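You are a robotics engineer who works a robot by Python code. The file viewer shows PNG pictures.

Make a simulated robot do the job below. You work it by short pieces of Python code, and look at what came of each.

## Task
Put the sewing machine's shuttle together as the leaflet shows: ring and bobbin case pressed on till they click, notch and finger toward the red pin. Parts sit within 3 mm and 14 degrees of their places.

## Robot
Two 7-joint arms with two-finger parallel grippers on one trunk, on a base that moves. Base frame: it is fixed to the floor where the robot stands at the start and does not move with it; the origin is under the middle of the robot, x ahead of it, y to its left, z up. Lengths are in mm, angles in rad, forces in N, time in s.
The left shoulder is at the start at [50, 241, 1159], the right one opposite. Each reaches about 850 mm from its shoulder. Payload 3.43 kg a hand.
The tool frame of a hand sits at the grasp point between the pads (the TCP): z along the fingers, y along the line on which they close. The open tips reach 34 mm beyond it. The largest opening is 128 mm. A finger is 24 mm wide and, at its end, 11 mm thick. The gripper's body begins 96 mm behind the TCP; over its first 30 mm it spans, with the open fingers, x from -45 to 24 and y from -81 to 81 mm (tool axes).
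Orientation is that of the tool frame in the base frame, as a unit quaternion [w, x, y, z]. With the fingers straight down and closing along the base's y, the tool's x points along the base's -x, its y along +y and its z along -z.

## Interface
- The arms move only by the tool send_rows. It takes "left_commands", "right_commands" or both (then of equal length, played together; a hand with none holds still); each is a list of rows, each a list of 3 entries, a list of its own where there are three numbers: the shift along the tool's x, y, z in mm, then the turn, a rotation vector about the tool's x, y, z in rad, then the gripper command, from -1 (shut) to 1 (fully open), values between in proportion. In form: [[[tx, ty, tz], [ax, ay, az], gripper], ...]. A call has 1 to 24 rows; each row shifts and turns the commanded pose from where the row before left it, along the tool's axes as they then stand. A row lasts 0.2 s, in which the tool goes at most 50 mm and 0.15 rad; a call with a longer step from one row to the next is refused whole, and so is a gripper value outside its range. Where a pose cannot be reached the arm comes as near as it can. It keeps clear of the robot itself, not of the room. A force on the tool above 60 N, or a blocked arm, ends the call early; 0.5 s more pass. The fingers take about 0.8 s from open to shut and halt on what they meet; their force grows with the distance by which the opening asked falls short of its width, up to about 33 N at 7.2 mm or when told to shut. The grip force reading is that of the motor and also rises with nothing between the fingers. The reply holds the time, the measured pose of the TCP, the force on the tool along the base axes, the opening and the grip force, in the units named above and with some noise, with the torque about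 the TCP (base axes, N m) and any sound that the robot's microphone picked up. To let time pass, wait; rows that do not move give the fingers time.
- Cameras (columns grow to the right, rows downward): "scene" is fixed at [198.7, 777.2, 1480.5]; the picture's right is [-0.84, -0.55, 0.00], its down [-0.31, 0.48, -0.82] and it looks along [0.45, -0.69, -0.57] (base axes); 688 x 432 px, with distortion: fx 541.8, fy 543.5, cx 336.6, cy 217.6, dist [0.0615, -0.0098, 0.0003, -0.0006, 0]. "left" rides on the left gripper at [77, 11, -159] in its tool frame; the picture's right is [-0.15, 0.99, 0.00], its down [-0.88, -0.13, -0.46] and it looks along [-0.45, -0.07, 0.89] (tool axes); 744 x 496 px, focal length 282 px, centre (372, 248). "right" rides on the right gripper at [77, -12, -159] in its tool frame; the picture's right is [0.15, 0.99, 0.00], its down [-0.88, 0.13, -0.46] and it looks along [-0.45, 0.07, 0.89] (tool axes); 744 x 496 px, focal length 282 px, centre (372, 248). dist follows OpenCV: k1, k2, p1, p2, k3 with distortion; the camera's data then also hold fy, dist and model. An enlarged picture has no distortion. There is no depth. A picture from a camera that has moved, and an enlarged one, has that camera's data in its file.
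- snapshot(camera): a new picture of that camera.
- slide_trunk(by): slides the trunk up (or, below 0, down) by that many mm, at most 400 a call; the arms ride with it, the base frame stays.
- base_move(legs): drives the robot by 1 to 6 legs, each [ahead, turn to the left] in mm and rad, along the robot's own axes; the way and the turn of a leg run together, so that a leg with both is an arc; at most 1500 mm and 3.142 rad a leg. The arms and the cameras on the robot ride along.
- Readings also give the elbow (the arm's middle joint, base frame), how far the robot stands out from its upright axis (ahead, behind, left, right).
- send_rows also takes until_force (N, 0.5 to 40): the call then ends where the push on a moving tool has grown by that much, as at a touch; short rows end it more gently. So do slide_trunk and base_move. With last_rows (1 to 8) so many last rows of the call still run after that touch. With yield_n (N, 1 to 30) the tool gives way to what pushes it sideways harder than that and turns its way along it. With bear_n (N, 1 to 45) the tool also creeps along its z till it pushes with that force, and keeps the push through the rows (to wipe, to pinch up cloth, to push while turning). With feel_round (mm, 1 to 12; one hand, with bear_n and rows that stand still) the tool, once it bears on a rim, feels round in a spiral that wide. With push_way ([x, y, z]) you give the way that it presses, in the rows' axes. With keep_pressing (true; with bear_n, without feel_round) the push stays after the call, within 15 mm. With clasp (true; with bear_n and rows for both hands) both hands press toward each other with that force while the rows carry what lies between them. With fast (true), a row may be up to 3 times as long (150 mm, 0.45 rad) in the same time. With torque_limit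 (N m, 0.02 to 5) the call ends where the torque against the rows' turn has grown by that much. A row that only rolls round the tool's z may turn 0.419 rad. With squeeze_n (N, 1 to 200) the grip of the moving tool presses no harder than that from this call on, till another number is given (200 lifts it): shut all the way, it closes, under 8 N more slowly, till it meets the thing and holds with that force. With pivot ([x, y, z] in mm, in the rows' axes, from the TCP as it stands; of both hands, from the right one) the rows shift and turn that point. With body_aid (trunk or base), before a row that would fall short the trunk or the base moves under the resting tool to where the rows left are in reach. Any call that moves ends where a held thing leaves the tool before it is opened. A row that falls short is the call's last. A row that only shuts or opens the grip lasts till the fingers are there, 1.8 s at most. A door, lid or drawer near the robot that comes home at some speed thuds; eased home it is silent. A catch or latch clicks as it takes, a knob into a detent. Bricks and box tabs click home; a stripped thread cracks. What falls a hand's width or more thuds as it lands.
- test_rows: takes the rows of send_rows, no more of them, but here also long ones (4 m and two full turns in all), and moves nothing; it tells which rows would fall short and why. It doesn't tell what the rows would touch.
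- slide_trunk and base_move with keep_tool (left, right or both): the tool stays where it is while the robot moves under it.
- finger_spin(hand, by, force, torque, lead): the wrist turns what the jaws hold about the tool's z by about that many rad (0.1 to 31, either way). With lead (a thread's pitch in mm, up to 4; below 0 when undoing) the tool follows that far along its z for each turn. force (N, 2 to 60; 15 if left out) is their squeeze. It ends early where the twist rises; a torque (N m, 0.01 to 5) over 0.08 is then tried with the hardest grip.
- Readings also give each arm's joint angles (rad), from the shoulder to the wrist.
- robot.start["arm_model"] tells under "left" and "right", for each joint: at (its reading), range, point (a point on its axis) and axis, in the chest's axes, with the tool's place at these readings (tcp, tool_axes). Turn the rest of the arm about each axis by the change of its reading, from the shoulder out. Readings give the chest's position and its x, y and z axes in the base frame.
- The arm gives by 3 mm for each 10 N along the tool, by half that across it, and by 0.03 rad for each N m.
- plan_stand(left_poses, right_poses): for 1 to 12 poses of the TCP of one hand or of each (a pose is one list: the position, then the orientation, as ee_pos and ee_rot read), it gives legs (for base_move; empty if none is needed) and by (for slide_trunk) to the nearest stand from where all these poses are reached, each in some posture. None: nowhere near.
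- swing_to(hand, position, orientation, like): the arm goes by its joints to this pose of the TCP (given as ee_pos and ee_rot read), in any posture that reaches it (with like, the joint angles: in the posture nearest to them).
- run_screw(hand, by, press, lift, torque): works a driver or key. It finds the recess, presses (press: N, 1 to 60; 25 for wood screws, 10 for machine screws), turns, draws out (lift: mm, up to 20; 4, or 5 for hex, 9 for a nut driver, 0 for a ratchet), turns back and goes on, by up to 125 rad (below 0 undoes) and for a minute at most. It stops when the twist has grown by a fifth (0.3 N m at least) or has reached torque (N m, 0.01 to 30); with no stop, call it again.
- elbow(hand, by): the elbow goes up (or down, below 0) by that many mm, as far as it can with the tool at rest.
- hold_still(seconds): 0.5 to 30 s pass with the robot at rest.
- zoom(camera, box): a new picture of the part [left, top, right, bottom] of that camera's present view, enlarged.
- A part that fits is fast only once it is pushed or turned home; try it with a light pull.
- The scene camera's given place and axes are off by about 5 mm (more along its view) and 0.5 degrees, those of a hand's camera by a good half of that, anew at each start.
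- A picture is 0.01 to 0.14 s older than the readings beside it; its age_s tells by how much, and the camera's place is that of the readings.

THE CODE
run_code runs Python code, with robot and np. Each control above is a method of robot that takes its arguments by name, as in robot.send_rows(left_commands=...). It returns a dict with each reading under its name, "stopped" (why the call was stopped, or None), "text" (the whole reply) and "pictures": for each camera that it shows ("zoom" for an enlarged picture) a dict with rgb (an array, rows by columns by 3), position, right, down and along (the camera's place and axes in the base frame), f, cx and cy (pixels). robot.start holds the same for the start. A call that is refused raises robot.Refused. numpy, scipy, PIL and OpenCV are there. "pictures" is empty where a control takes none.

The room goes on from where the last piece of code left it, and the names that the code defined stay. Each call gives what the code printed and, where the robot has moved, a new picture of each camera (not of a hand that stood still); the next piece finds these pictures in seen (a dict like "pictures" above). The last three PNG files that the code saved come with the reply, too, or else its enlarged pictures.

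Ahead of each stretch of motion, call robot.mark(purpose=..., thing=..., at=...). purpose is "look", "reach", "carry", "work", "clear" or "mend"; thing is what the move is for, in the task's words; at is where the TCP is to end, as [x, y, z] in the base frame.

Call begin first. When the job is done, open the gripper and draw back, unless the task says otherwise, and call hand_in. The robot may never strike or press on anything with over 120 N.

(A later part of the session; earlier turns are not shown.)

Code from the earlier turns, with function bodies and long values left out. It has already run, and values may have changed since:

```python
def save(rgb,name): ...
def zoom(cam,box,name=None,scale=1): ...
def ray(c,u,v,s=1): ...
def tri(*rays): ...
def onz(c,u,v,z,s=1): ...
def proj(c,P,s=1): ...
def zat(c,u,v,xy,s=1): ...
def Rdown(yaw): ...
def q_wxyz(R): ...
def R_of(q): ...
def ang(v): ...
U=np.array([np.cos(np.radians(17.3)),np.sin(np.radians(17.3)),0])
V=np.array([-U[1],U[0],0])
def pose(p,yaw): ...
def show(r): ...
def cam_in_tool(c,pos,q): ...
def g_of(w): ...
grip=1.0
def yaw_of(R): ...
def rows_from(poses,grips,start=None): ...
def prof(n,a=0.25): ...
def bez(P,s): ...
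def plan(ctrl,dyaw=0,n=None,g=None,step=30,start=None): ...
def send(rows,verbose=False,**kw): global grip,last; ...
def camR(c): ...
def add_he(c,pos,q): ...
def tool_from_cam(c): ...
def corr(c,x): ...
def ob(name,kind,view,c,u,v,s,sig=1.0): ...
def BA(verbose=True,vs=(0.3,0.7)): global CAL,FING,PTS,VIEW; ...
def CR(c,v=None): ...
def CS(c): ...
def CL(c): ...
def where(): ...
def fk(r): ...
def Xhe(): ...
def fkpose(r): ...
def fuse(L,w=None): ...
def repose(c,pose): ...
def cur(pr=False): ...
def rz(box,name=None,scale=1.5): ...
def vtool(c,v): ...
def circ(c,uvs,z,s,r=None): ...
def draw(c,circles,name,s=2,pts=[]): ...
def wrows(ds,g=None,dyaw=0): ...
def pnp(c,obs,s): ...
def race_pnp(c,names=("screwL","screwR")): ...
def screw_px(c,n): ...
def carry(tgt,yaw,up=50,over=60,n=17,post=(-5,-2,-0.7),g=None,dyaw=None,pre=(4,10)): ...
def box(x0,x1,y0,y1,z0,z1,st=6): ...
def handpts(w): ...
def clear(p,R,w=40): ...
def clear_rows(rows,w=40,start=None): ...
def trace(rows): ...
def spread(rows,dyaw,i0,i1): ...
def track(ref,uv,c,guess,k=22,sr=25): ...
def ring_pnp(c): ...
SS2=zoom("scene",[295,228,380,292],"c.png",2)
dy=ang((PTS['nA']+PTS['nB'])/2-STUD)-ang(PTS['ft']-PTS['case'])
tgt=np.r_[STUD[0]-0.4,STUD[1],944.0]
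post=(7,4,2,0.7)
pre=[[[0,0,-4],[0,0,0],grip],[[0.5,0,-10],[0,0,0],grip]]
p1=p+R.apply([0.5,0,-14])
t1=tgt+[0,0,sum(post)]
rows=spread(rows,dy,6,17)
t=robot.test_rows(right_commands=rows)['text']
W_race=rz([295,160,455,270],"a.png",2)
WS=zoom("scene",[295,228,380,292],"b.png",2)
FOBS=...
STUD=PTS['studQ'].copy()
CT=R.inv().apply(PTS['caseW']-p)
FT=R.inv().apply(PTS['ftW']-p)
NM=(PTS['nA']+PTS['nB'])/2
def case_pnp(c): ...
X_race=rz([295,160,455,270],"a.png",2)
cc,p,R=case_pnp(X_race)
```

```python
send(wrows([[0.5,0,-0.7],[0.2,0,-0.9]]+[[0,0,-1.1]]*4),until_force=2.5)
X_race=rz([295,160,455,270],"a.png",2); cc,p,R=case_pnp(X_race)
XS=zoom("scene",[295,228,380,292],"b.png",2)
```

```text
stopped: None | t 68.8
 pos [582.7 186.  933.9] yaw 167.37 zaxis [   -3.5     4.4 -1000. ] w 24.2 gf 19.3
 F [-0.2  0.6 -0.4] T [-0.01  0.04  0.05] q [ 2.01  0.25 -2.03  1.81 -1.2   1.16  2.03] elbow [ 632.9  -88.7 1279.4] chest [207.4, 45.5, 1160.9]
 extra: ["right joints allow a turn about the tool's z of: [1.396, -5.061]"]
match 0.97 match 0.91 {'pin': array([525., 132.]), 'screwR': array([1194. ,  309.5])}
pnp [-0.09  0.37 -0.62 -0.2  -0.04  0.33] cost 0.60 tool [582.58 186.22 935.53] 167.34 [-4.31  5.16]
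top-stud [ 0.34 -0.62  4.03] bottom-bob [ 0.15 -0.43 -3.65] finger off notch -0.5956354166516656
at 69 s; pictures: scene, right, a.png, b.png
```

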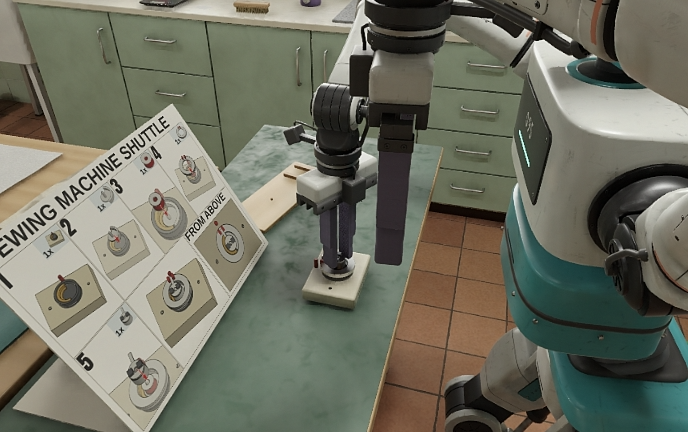

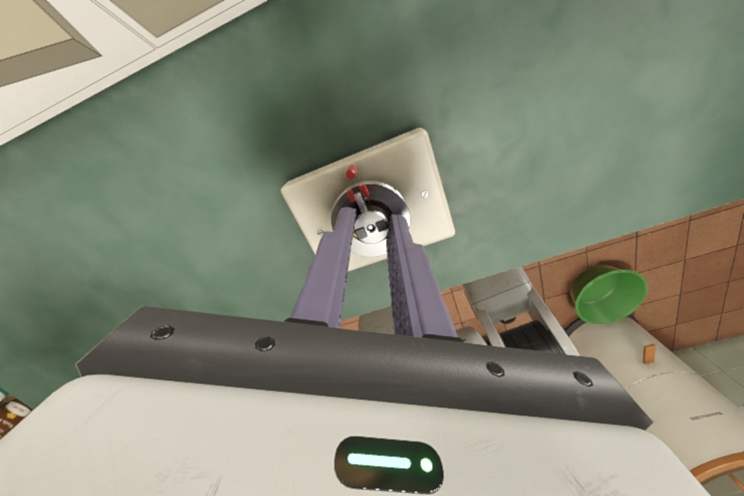

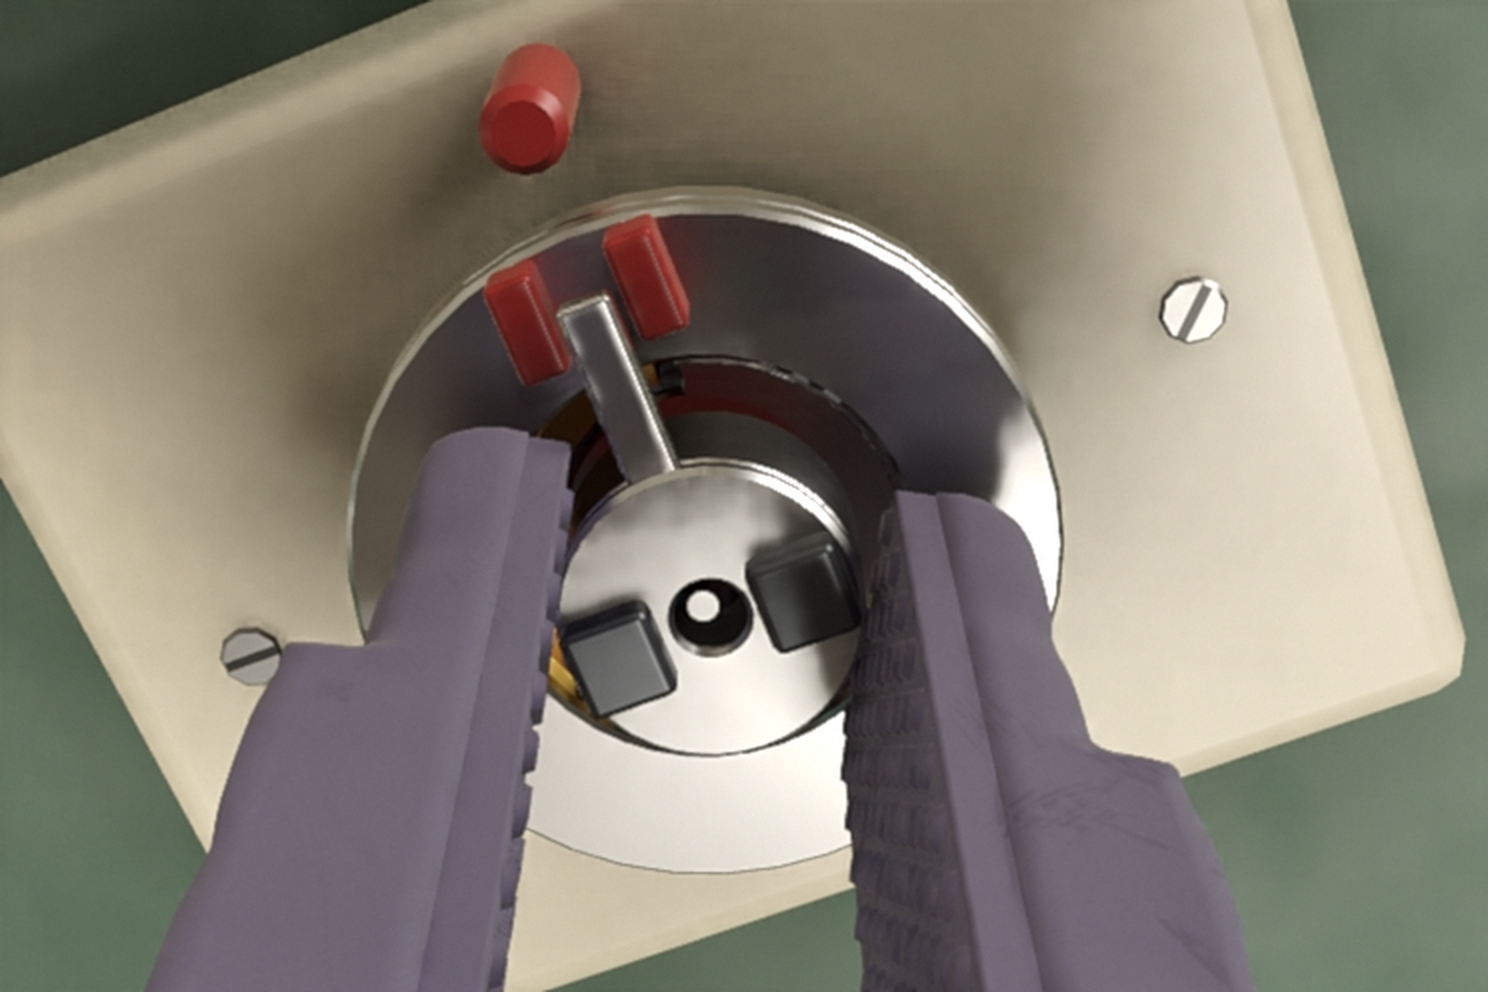

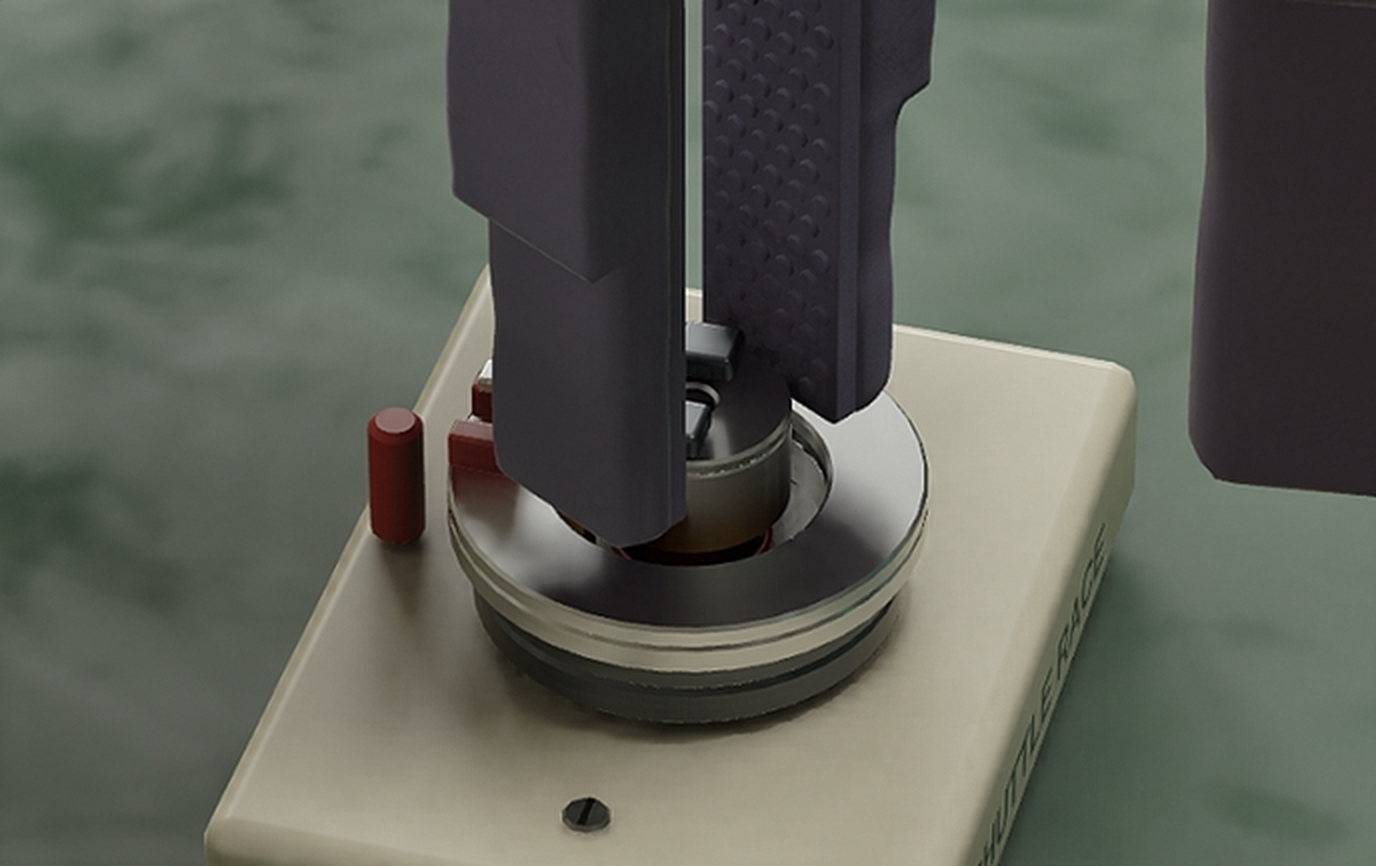

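```python
robot.mark(purpose="work",thing="bobbin case",at=[STUD[0],STUD[1],927.5])
send(wrows([[0,0.45,-0.7],[0,0.2,-1]]+[[0,0,-1]]*10),until_force=9)
Y_race=rz([295,160,455,270],"a.png",2); cc,p,R=case_pnp(Y_race)
YS=zoom("scene",[295,228,380,292],"b.png",2)
```

```text
stopped: stopped in row 12 (right hand): the force on the tool changed by as much as was asked; the commanded pose now lies on the row's line, as far along as the tool got | t 71.9
 pos [581.9 187.5 928.2] yaw 167.37 zaxis [   -1.5     4.2 -1000. ] w 24.2 gf 19.8
 F [0.1 0.4 1.4] T [ 0.03 -0.05  0.01] q [ 2.    0.24 -2.04  1.81 -1.21  1.15  2.04] elbow [ 633.1  -87.6 1281.2] chest [207.3, 45.5, 1160.8]
 extra: ["right joints allow a turn about the tool's z of: [1.396, -5.061]", 'heard: snap', "stopped in row 12 (right hand): the force on the tool changed by as much as was asked; the commanded pose now lies on the row's line, as far along as the tool got"]
match 0.95 match 0.84 {'pin': array([529., 146.]), 'screwR': array([1214. ,  327.5])}
pnp [-0.17  0.63 -0.8  -0.24  0.01  0.24] cost 0.81 tool [582.28 186.98 929.54] 167.36 [-2.03  4.45]
top-stud [ 0.1   0.12 -1.97] bottom-bob [-0.06  0.31 -9.65] finger off notch 0.19514358900173484
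at 72 s; pictures: scene, right, a.png, b.png
```

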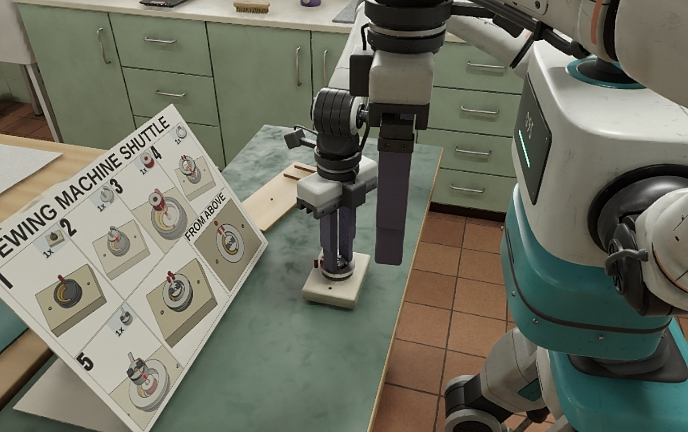

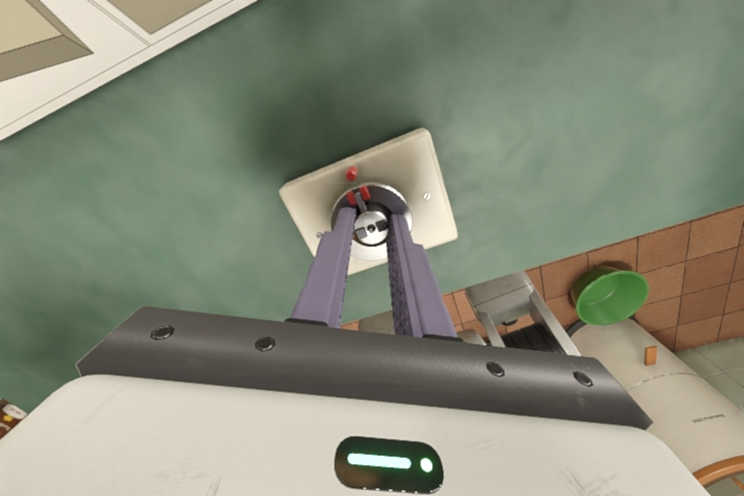

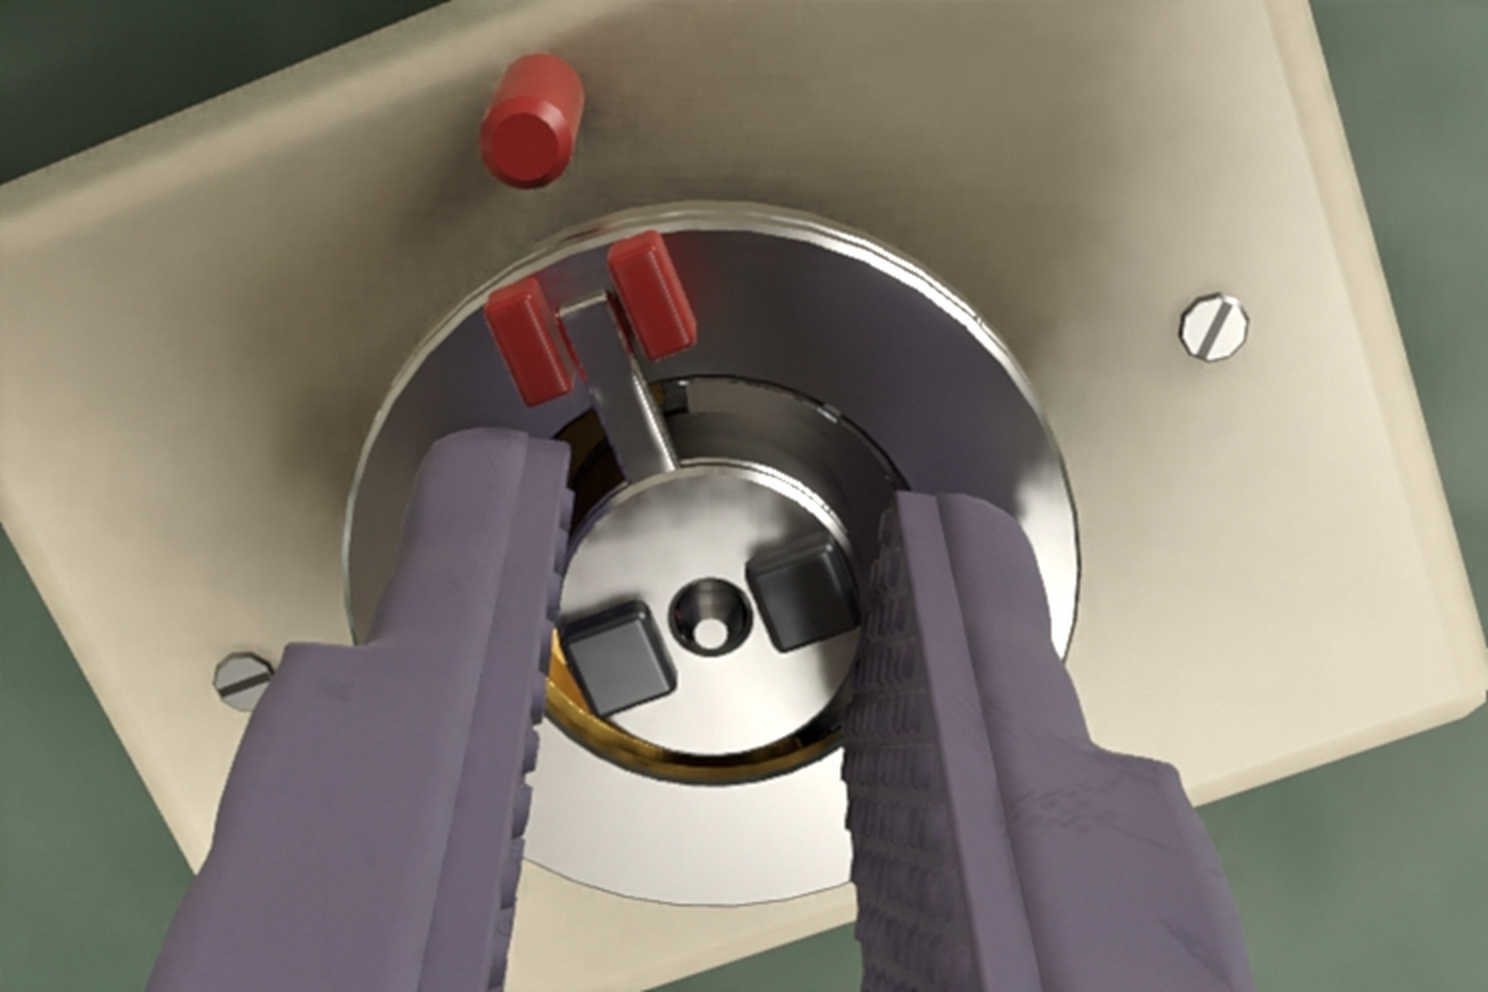

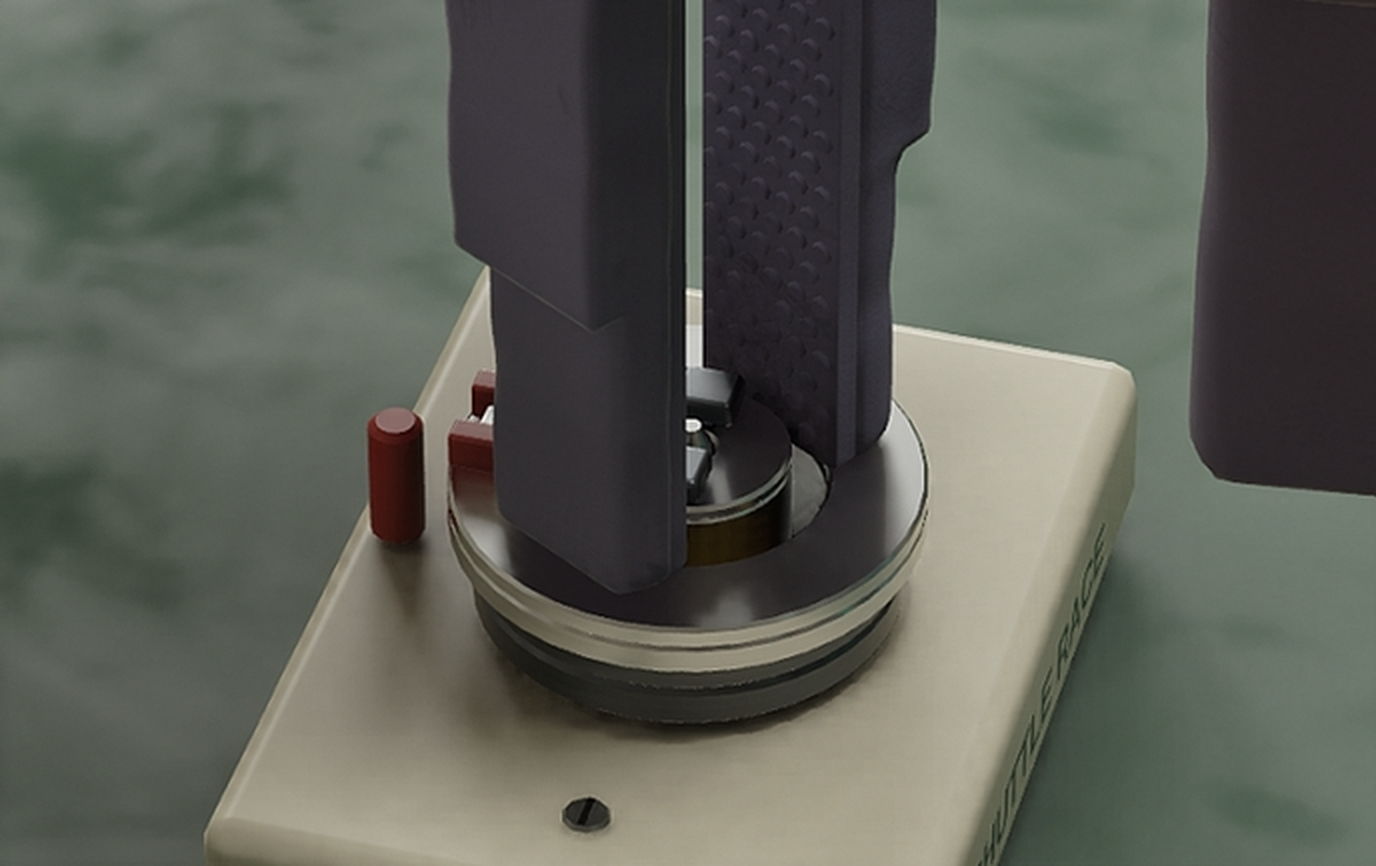

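```python
ob("screwR",'R','Y',Y_race,1214,327,2);ob("screwL",'R','Y',Y_race,244,682,2);ob("pin",'R','Y',Y_race,526,146,2);ob("nB",'R','Y',Y_race,651,301,2,1.5);ob("nA",'R','Y',Y_race,525,350,2,1.5)
FOBS+=[('S',YS,Y_race,'Y',24.2,-1,1,836,466,2),('S',YS,Y_race,'Y',24.2,-1,-1,688,562,2)]
BA(False,vs=(0.8,1.2)); p,R=vtool(Y_race,'Y'); print(p,"case top",p+R.apply(CT),PTS['studQ'],PTS['bobQ'])
send([[[0,0,-0.8],[0,0,0],grip],[[0,0,-0.8],[0,0,0],grip],[[0,0,0],[0,0,0],grip],[[0,0,0],[0,0,0],grip]])
Y2=rz([295,160,455,270],"a.png",2); cc,p,R=case_pnp(Y2)
YS2=zoom("scene",[295,228,380,292],"b.png",2)
```

```text
[582.07 186.78 928.59] case top [582.42 186.88 898.44] [582.56 186.98 901.35] [582.7  186.86 895.03]
stopped: None | t 72.7
 pos [581.9 186.  930.7] yaw 167.37 zaxis [   -3.5     4.4 -1000. ] w 24.2 gf 18.9
 F [-0.1  0.3  0. ] T [ 0.01 -0.01 -0.01] q [ 2.    0.25 -2.03  1.81 -1.21  1.15  2.04] elbow [ 632.2  -89.7 1281.9] chest [207.3, 45.4, 1160.9]
 extra: ["right joints allow a turn about the tool's z of: [1.396, -5.061]", 'heard: pop']
match 0.96 match 0.88 {'pin': array([519., 142.]), 'screwR': array([1198. ,  323.5])}
pnp [-0.21 -0.12 -0.32  0.17  0.09 -0.34] cost 0.37 tool [582.58 185.97 931.85] 167.40 [-2.75  5.35]
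top-stud [ 0.39 -0.86  0.35] bottom-bob [ 0.18 -0.69 -7.33] finger off notch -0.8131018119554762
at 73 s; pictures: scene, a.png, b.png
```

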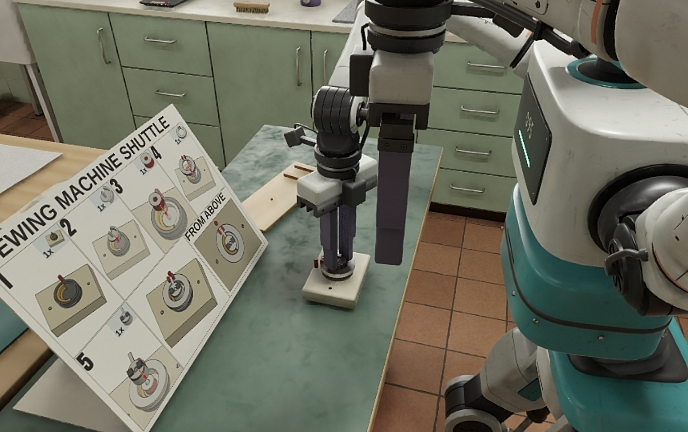

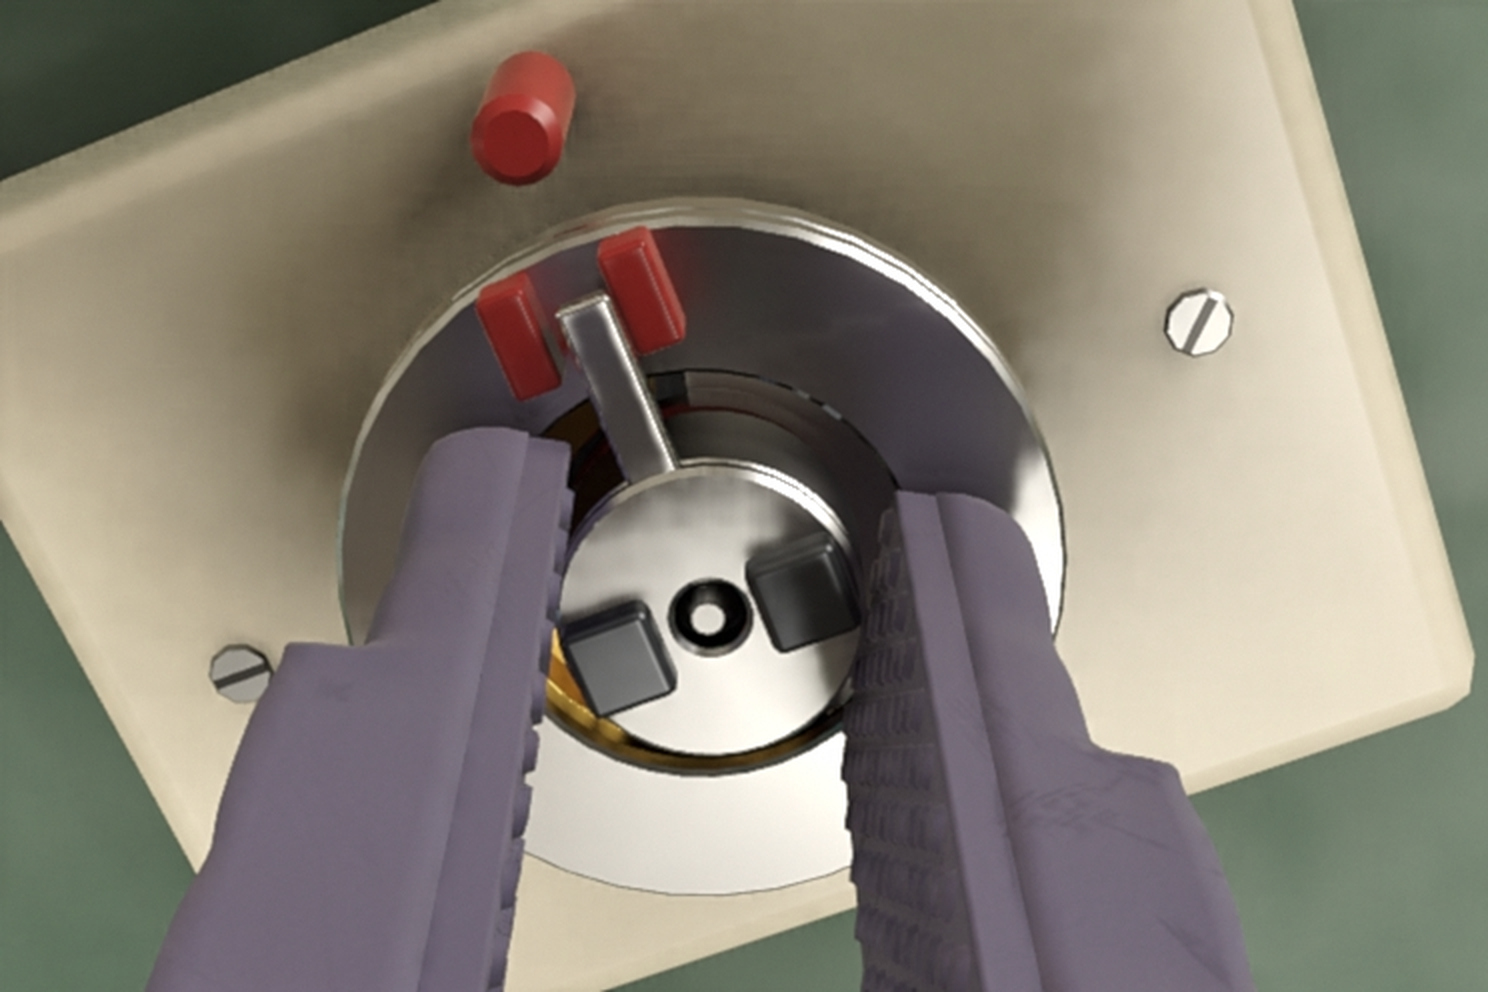

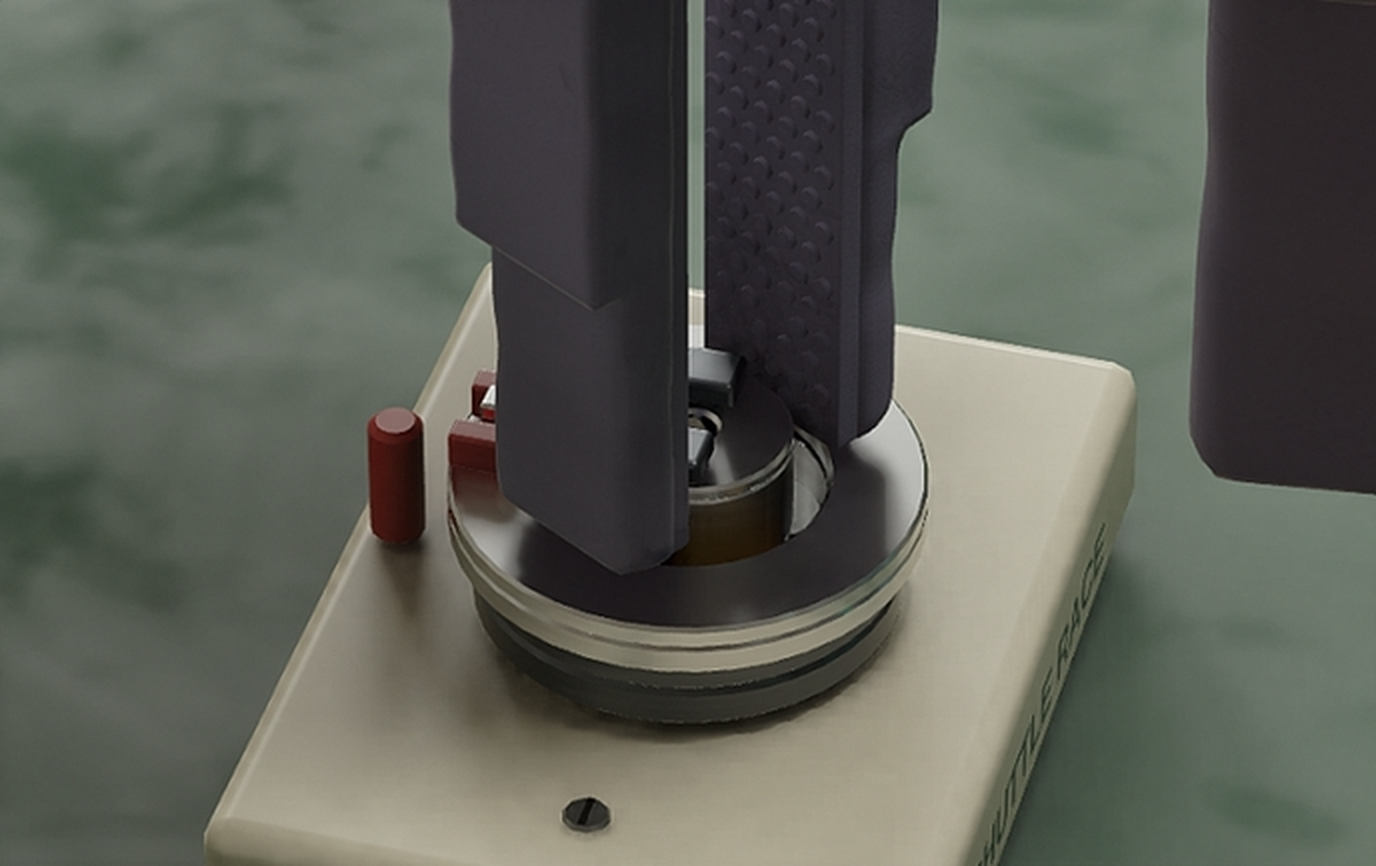

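```python
def shift(a,b,uv,k=20):
    g=(np.array(uv)+0.5)/2-0.5; return (track(a,uv,b,g,k,8)-g)*2
print("ring shift px",shift(SS2,YS2,(880,590)),shift(SS2,YS2,(690,665)))
robot.mark(purpose="mend",thing="bobbin case",at=[STUD[0],STUD[1],935])
send(wrows([[0,0.4,1.2],[0,0.2,1.8],[0,0,1.2]]))
Y3=rz([295,160,455,270],"a.png",2); cc,p,R=case_pnp(Y3)
YS3=zoom("scene",[295,228,380,292],"b.png",2)
```

```text
match 0.14 match 0.85 ring shift px [0. 0.] [0. 0.]
stopped: None | t 73.6
 pos [581.6 187.  934.7] yaw 167.37 zaxis [   -1.3     6.2 -1000. ] w 24.2 gf 19.1
 F [0.  0.3 1. ] T [0.02 0.01 0.04] q [ 2.01  0.25 -2.03  1.81 -1.2   1.16  2.03] elbow [ 632.5  -88.9 1282.3] chest [207.4, 45.5, 1160.9]
 extra: ["right joints allow a turn about the tool's z of: [1.396, -5.061]"]
match 0.97 match 0.91 {'pin': array([531., 132.]), 'screwR': array([1198. ,  309.5])}
pnp [ 0.26 -0.1  -0.92 -0.07  0.07  0.41] cost 0.94 tool [582.64 186.55 935.74] 167.43 [-2.43  5.96]
top-stud [ 0.45 -0.27  4.24] bottom-bob [ 0.25 -0.09 -3.44] finger off notch -0.24918980577637714
at 74 s; pictures: scene, right, a.png, b.png
```

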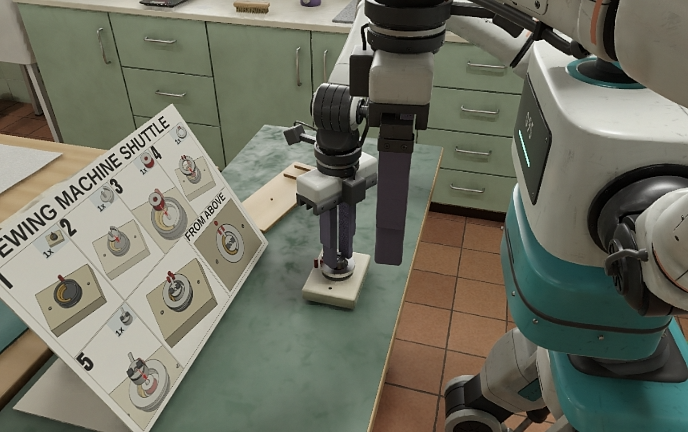

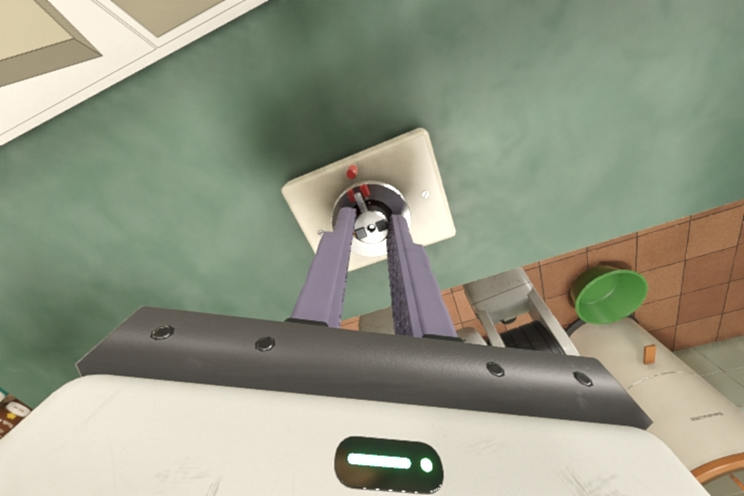

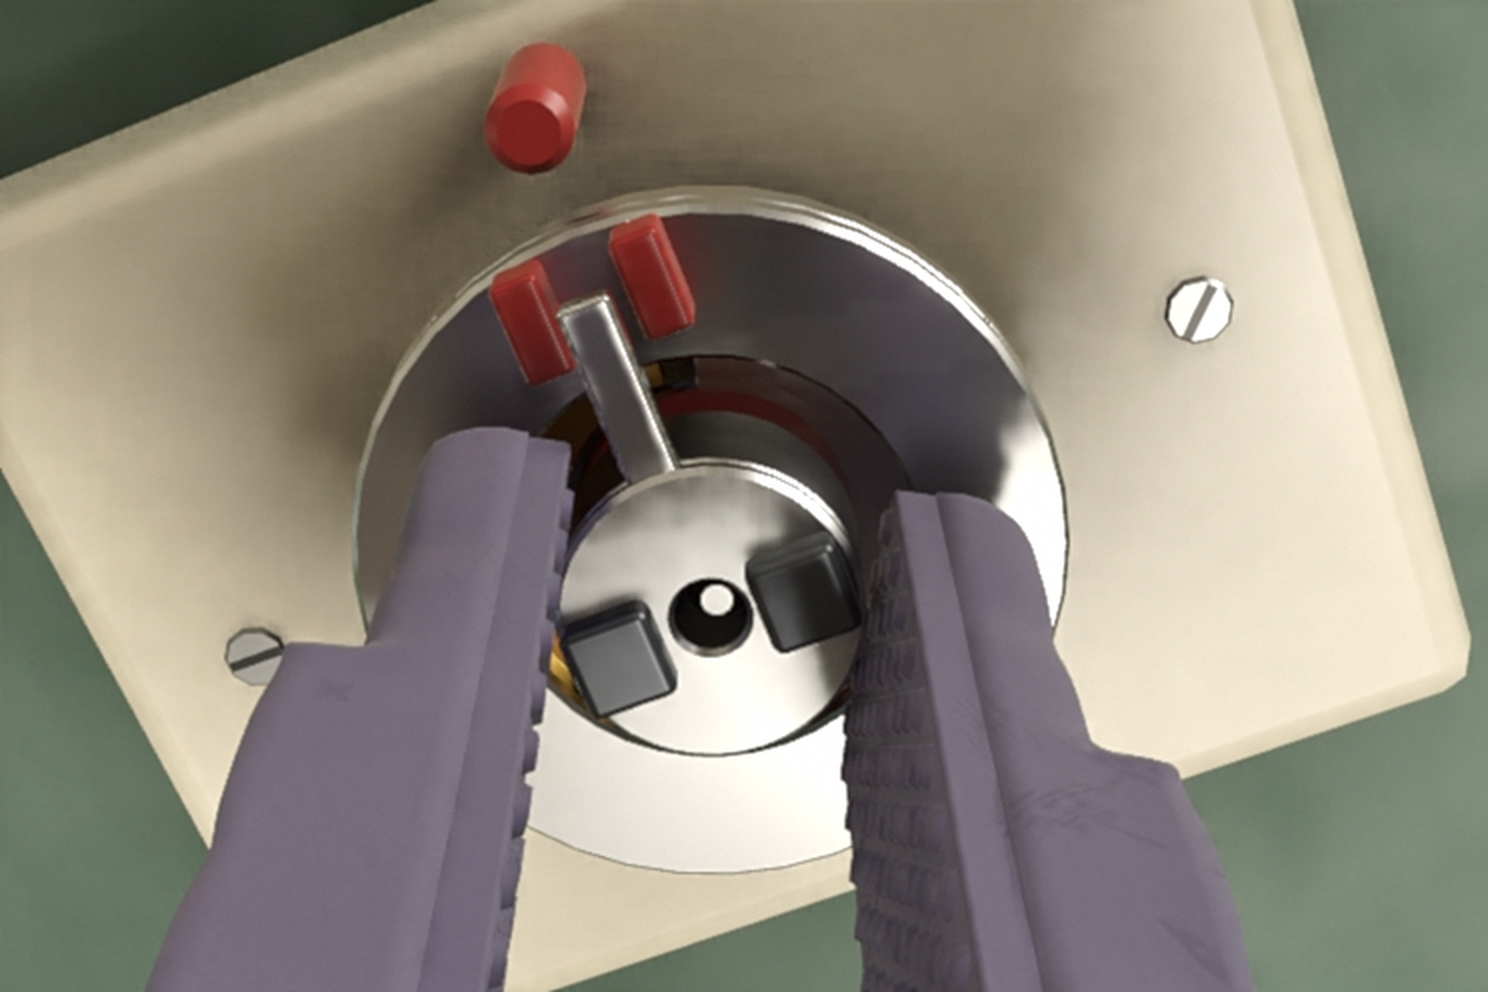

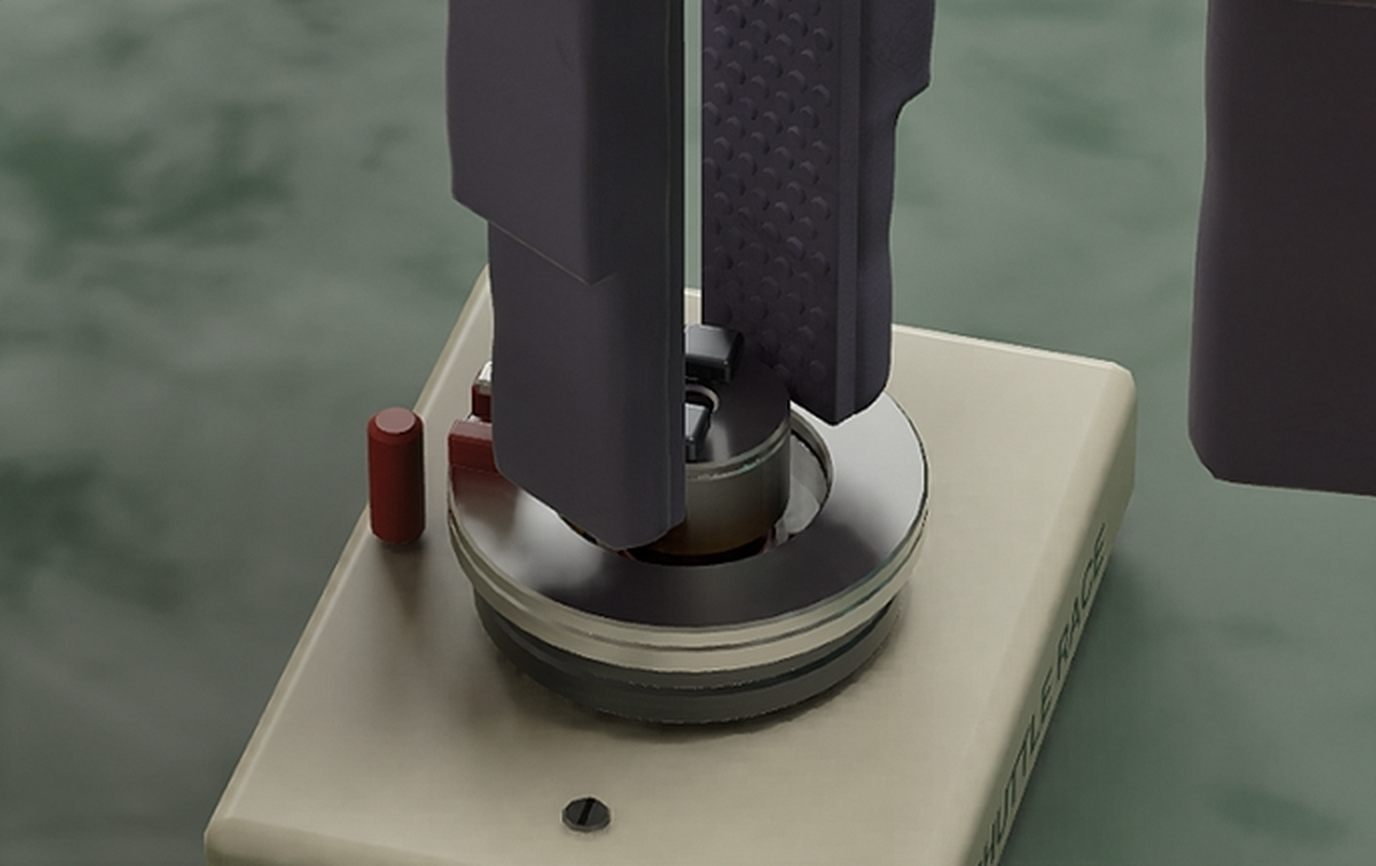

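```python
robot.mark(purpose="work",thing="bobbin case",at=[STUD[0],STUD[1],927.5])
send(wrows([[0,0.1,-1]]+[[0,0,-1]]*12),until_force=12)
Y4=rz([295,160,455,270],"a.png",2); cc,p,R=case_pnp(Y4)
YS4=zoom("scene",[295,228,380,292],"b.png",2)
```

```text
stopped: stopped in row 12 (right hand): the force on the tool changed by as much as was asked; the commanded pose now lies on the row's line, as far along as the tool got | t 76.5
 pos [582.1 187.6 927.8] yaw 167.26 zaxis [    0.    -0. -1000.] w 24.2 gf 19.5
 F [-0.3  0.2  0.6] T [-0.02 -0.01 -0.01] q [ 2.    0.24 -2.04  1.8  -1.21  1.16  2.04] elbow [ 632.3  -84.8 1277. ] chest [207.3, 45.5, 1160.8]
 extra: ["right joints allow a turn about the tool's z of: [1.396, -5.061]", 'heard: snap', "stopped in row 12 (right hand): the force on the tool changed by as much as was asked; the commanded pose now lies on the row's line, as far along as the tool got"]
match 0.95 match 0.85 {'pin': array([533., 156.]), 'screwR': array([1216. ,  337.5])}
pnp [-0.34 -0.24 -0.71  0.35  0.22 -0.71] cost 1.58 tool [583.09 187.36 929.12] 167.32 [-2.46  0.86]
top-stud [ 0.91  0.39 -2.38] bottom-bob [  0.7    0.5  -10.06] finger off notch 0.1885371325590039
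at 76 s; pictures: scene, right, a.png, b.png
```

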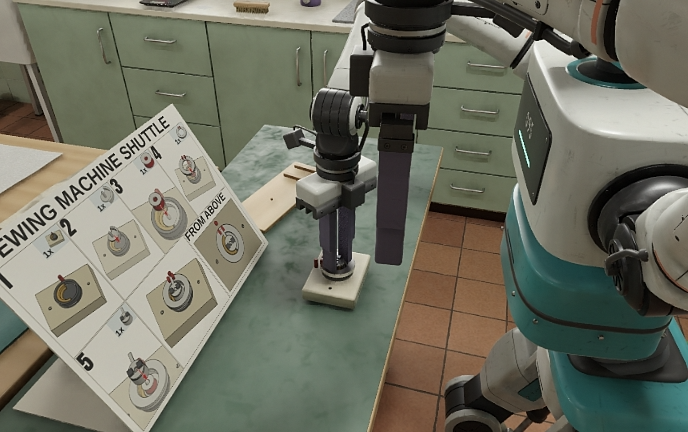

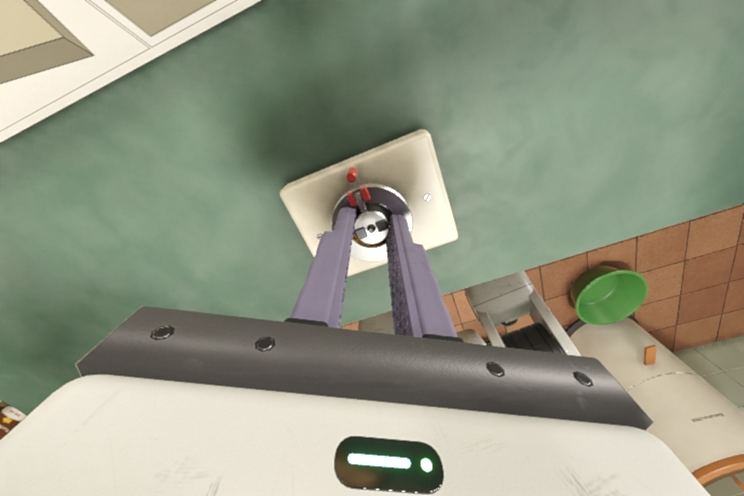

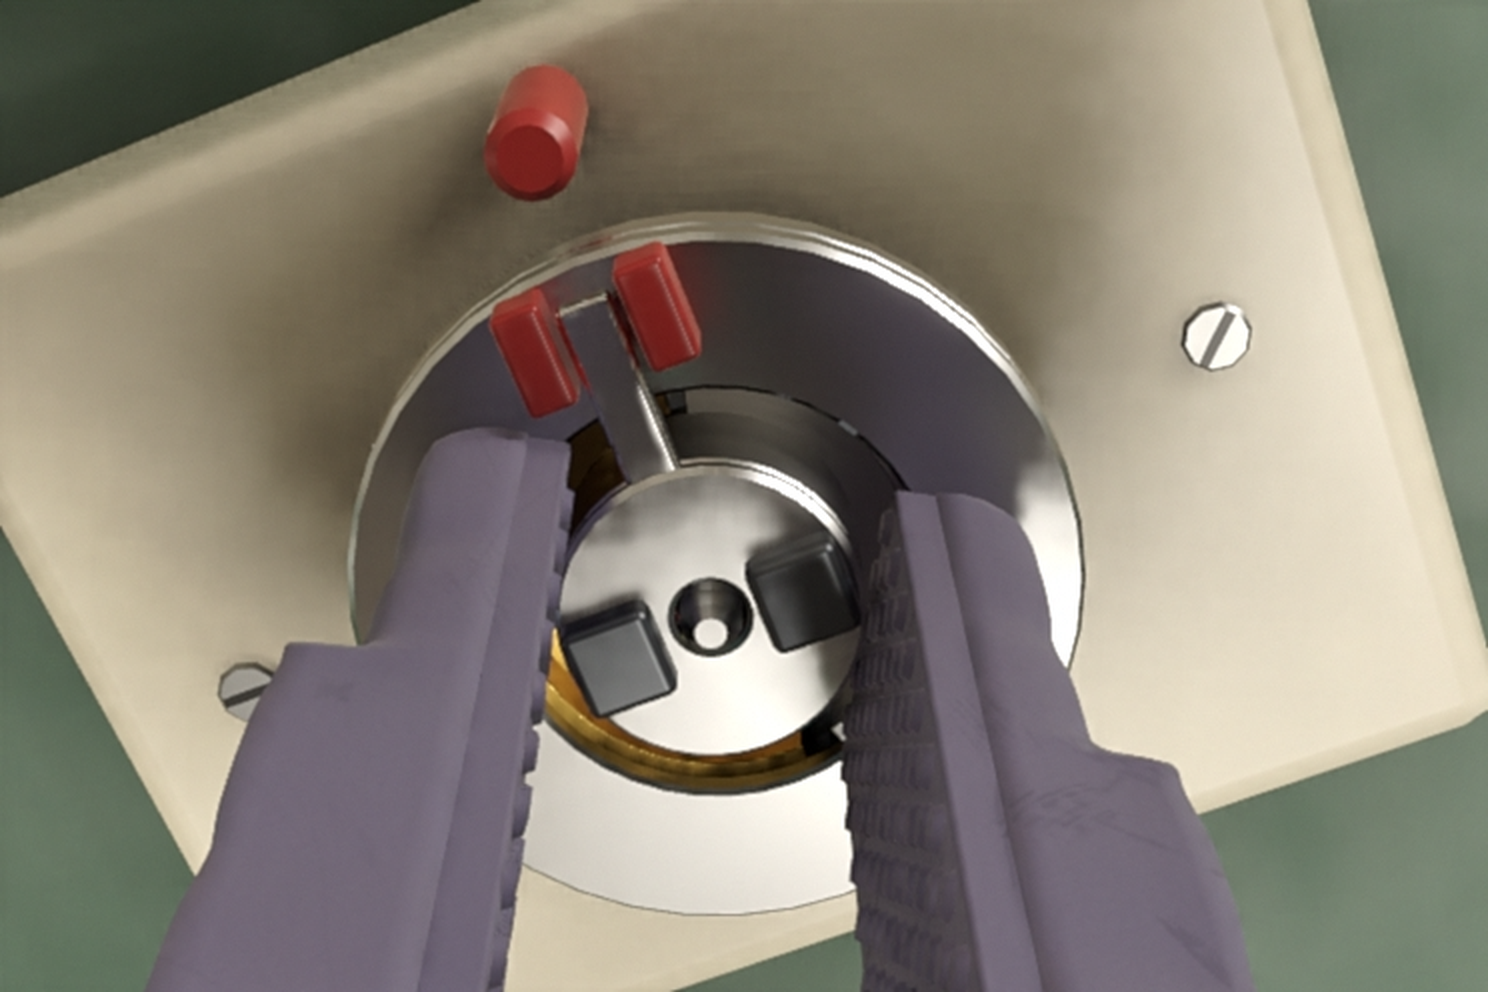

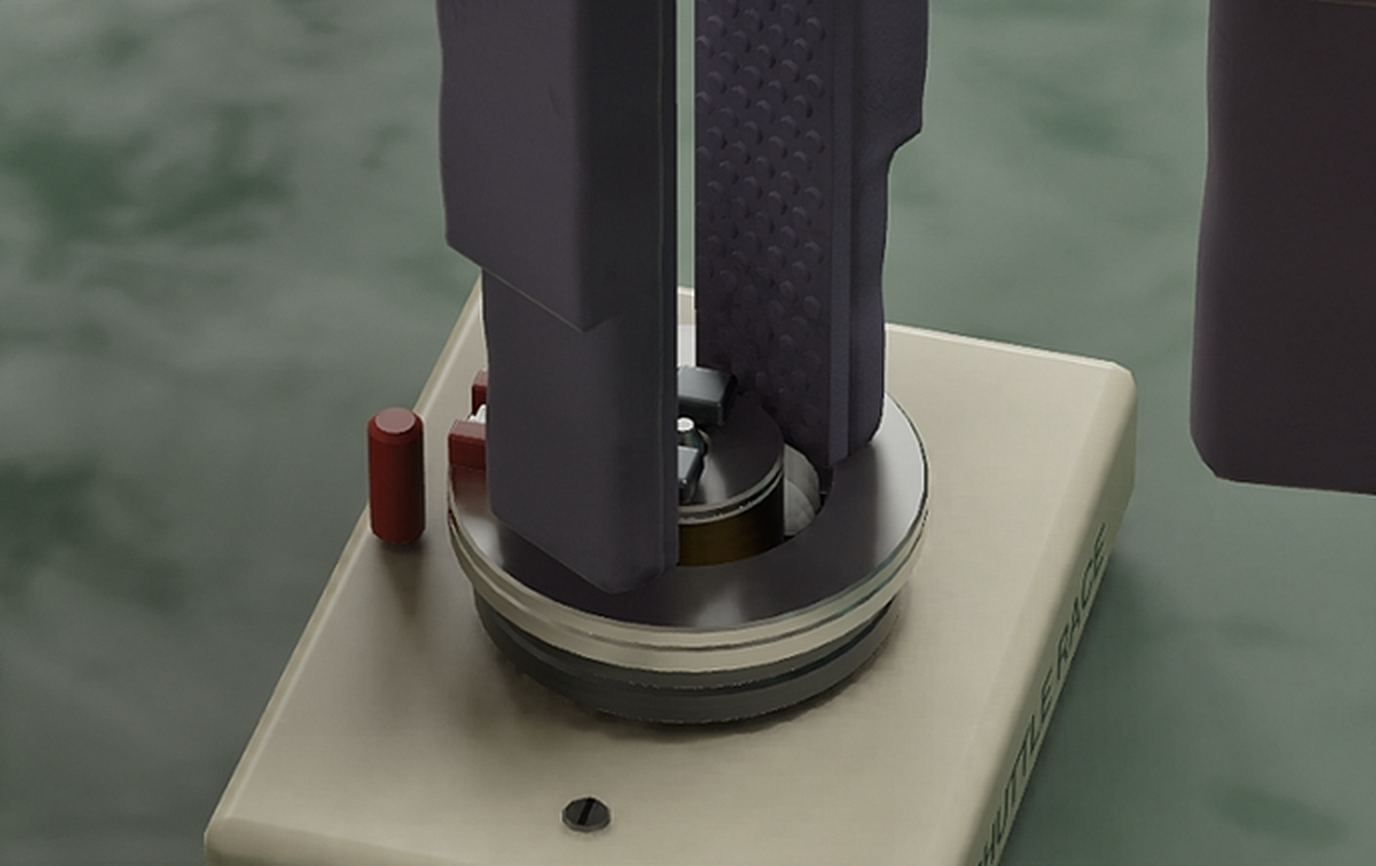

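```python
send([[[0,0,-0.25],[0,0,0],grip],[[0,0,-0.25],[0,0,0],grip],[[0,0,0],[0,0,0],grip],[[0,0,0],[0,0,0],grip]],until_force=2)
Y5=rz([295,160,455,270],"a.png",2); cc,p,R=case_pnp(Y5)
YS5=zoom("scene",[295,228,380,292],"b.png",2)
```

```text
stopped: stopped in row 2 (right hand): the force on the tool changed by as much as was asked; the commanded pose now lies on the row's line, as far along as the tool got | t 77.5
 pos [582.  187.7 927.8] yaw 167.26 zaxis [    0.    -0. -1000.] w 24.2 gf 19.0
 F [-0.4 -0.6 -0.6] T [-0.04  0.   -0.01] q [ 2.    0.24 -2.04  1.8  -1.21  1.16  2.04] elbow [ 632.3  -84.8 1277. ] chest [207.4, 45.5, 1160.9]
 extra: ["right joints allow a turn about the tool's z of: [1.396, -5.061]", "stopped in row 2 (right hand): the force on the tool changed by as much as was asked; the commanded pose now lies on the row's line, as far along as the tool got"]
match 0.95 match 0.85 {'pin': array([535., 156.]), 'screwR': array([1216. ,  335.5])}
pnp [-0.41 -0.13 -1.19  0.21  0.17 -0.38] cost 1.38 tool [583.18 187.47 929.65] 167.30 [-2.77  0.7 ]
top-stud [ 0.98  0.5  -1.85] bottom-bob [ 0.77  0.61 -9.53] finger off notch 0.2613576282660046
at 77 s; pictures: scene, a.png, b.png
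```

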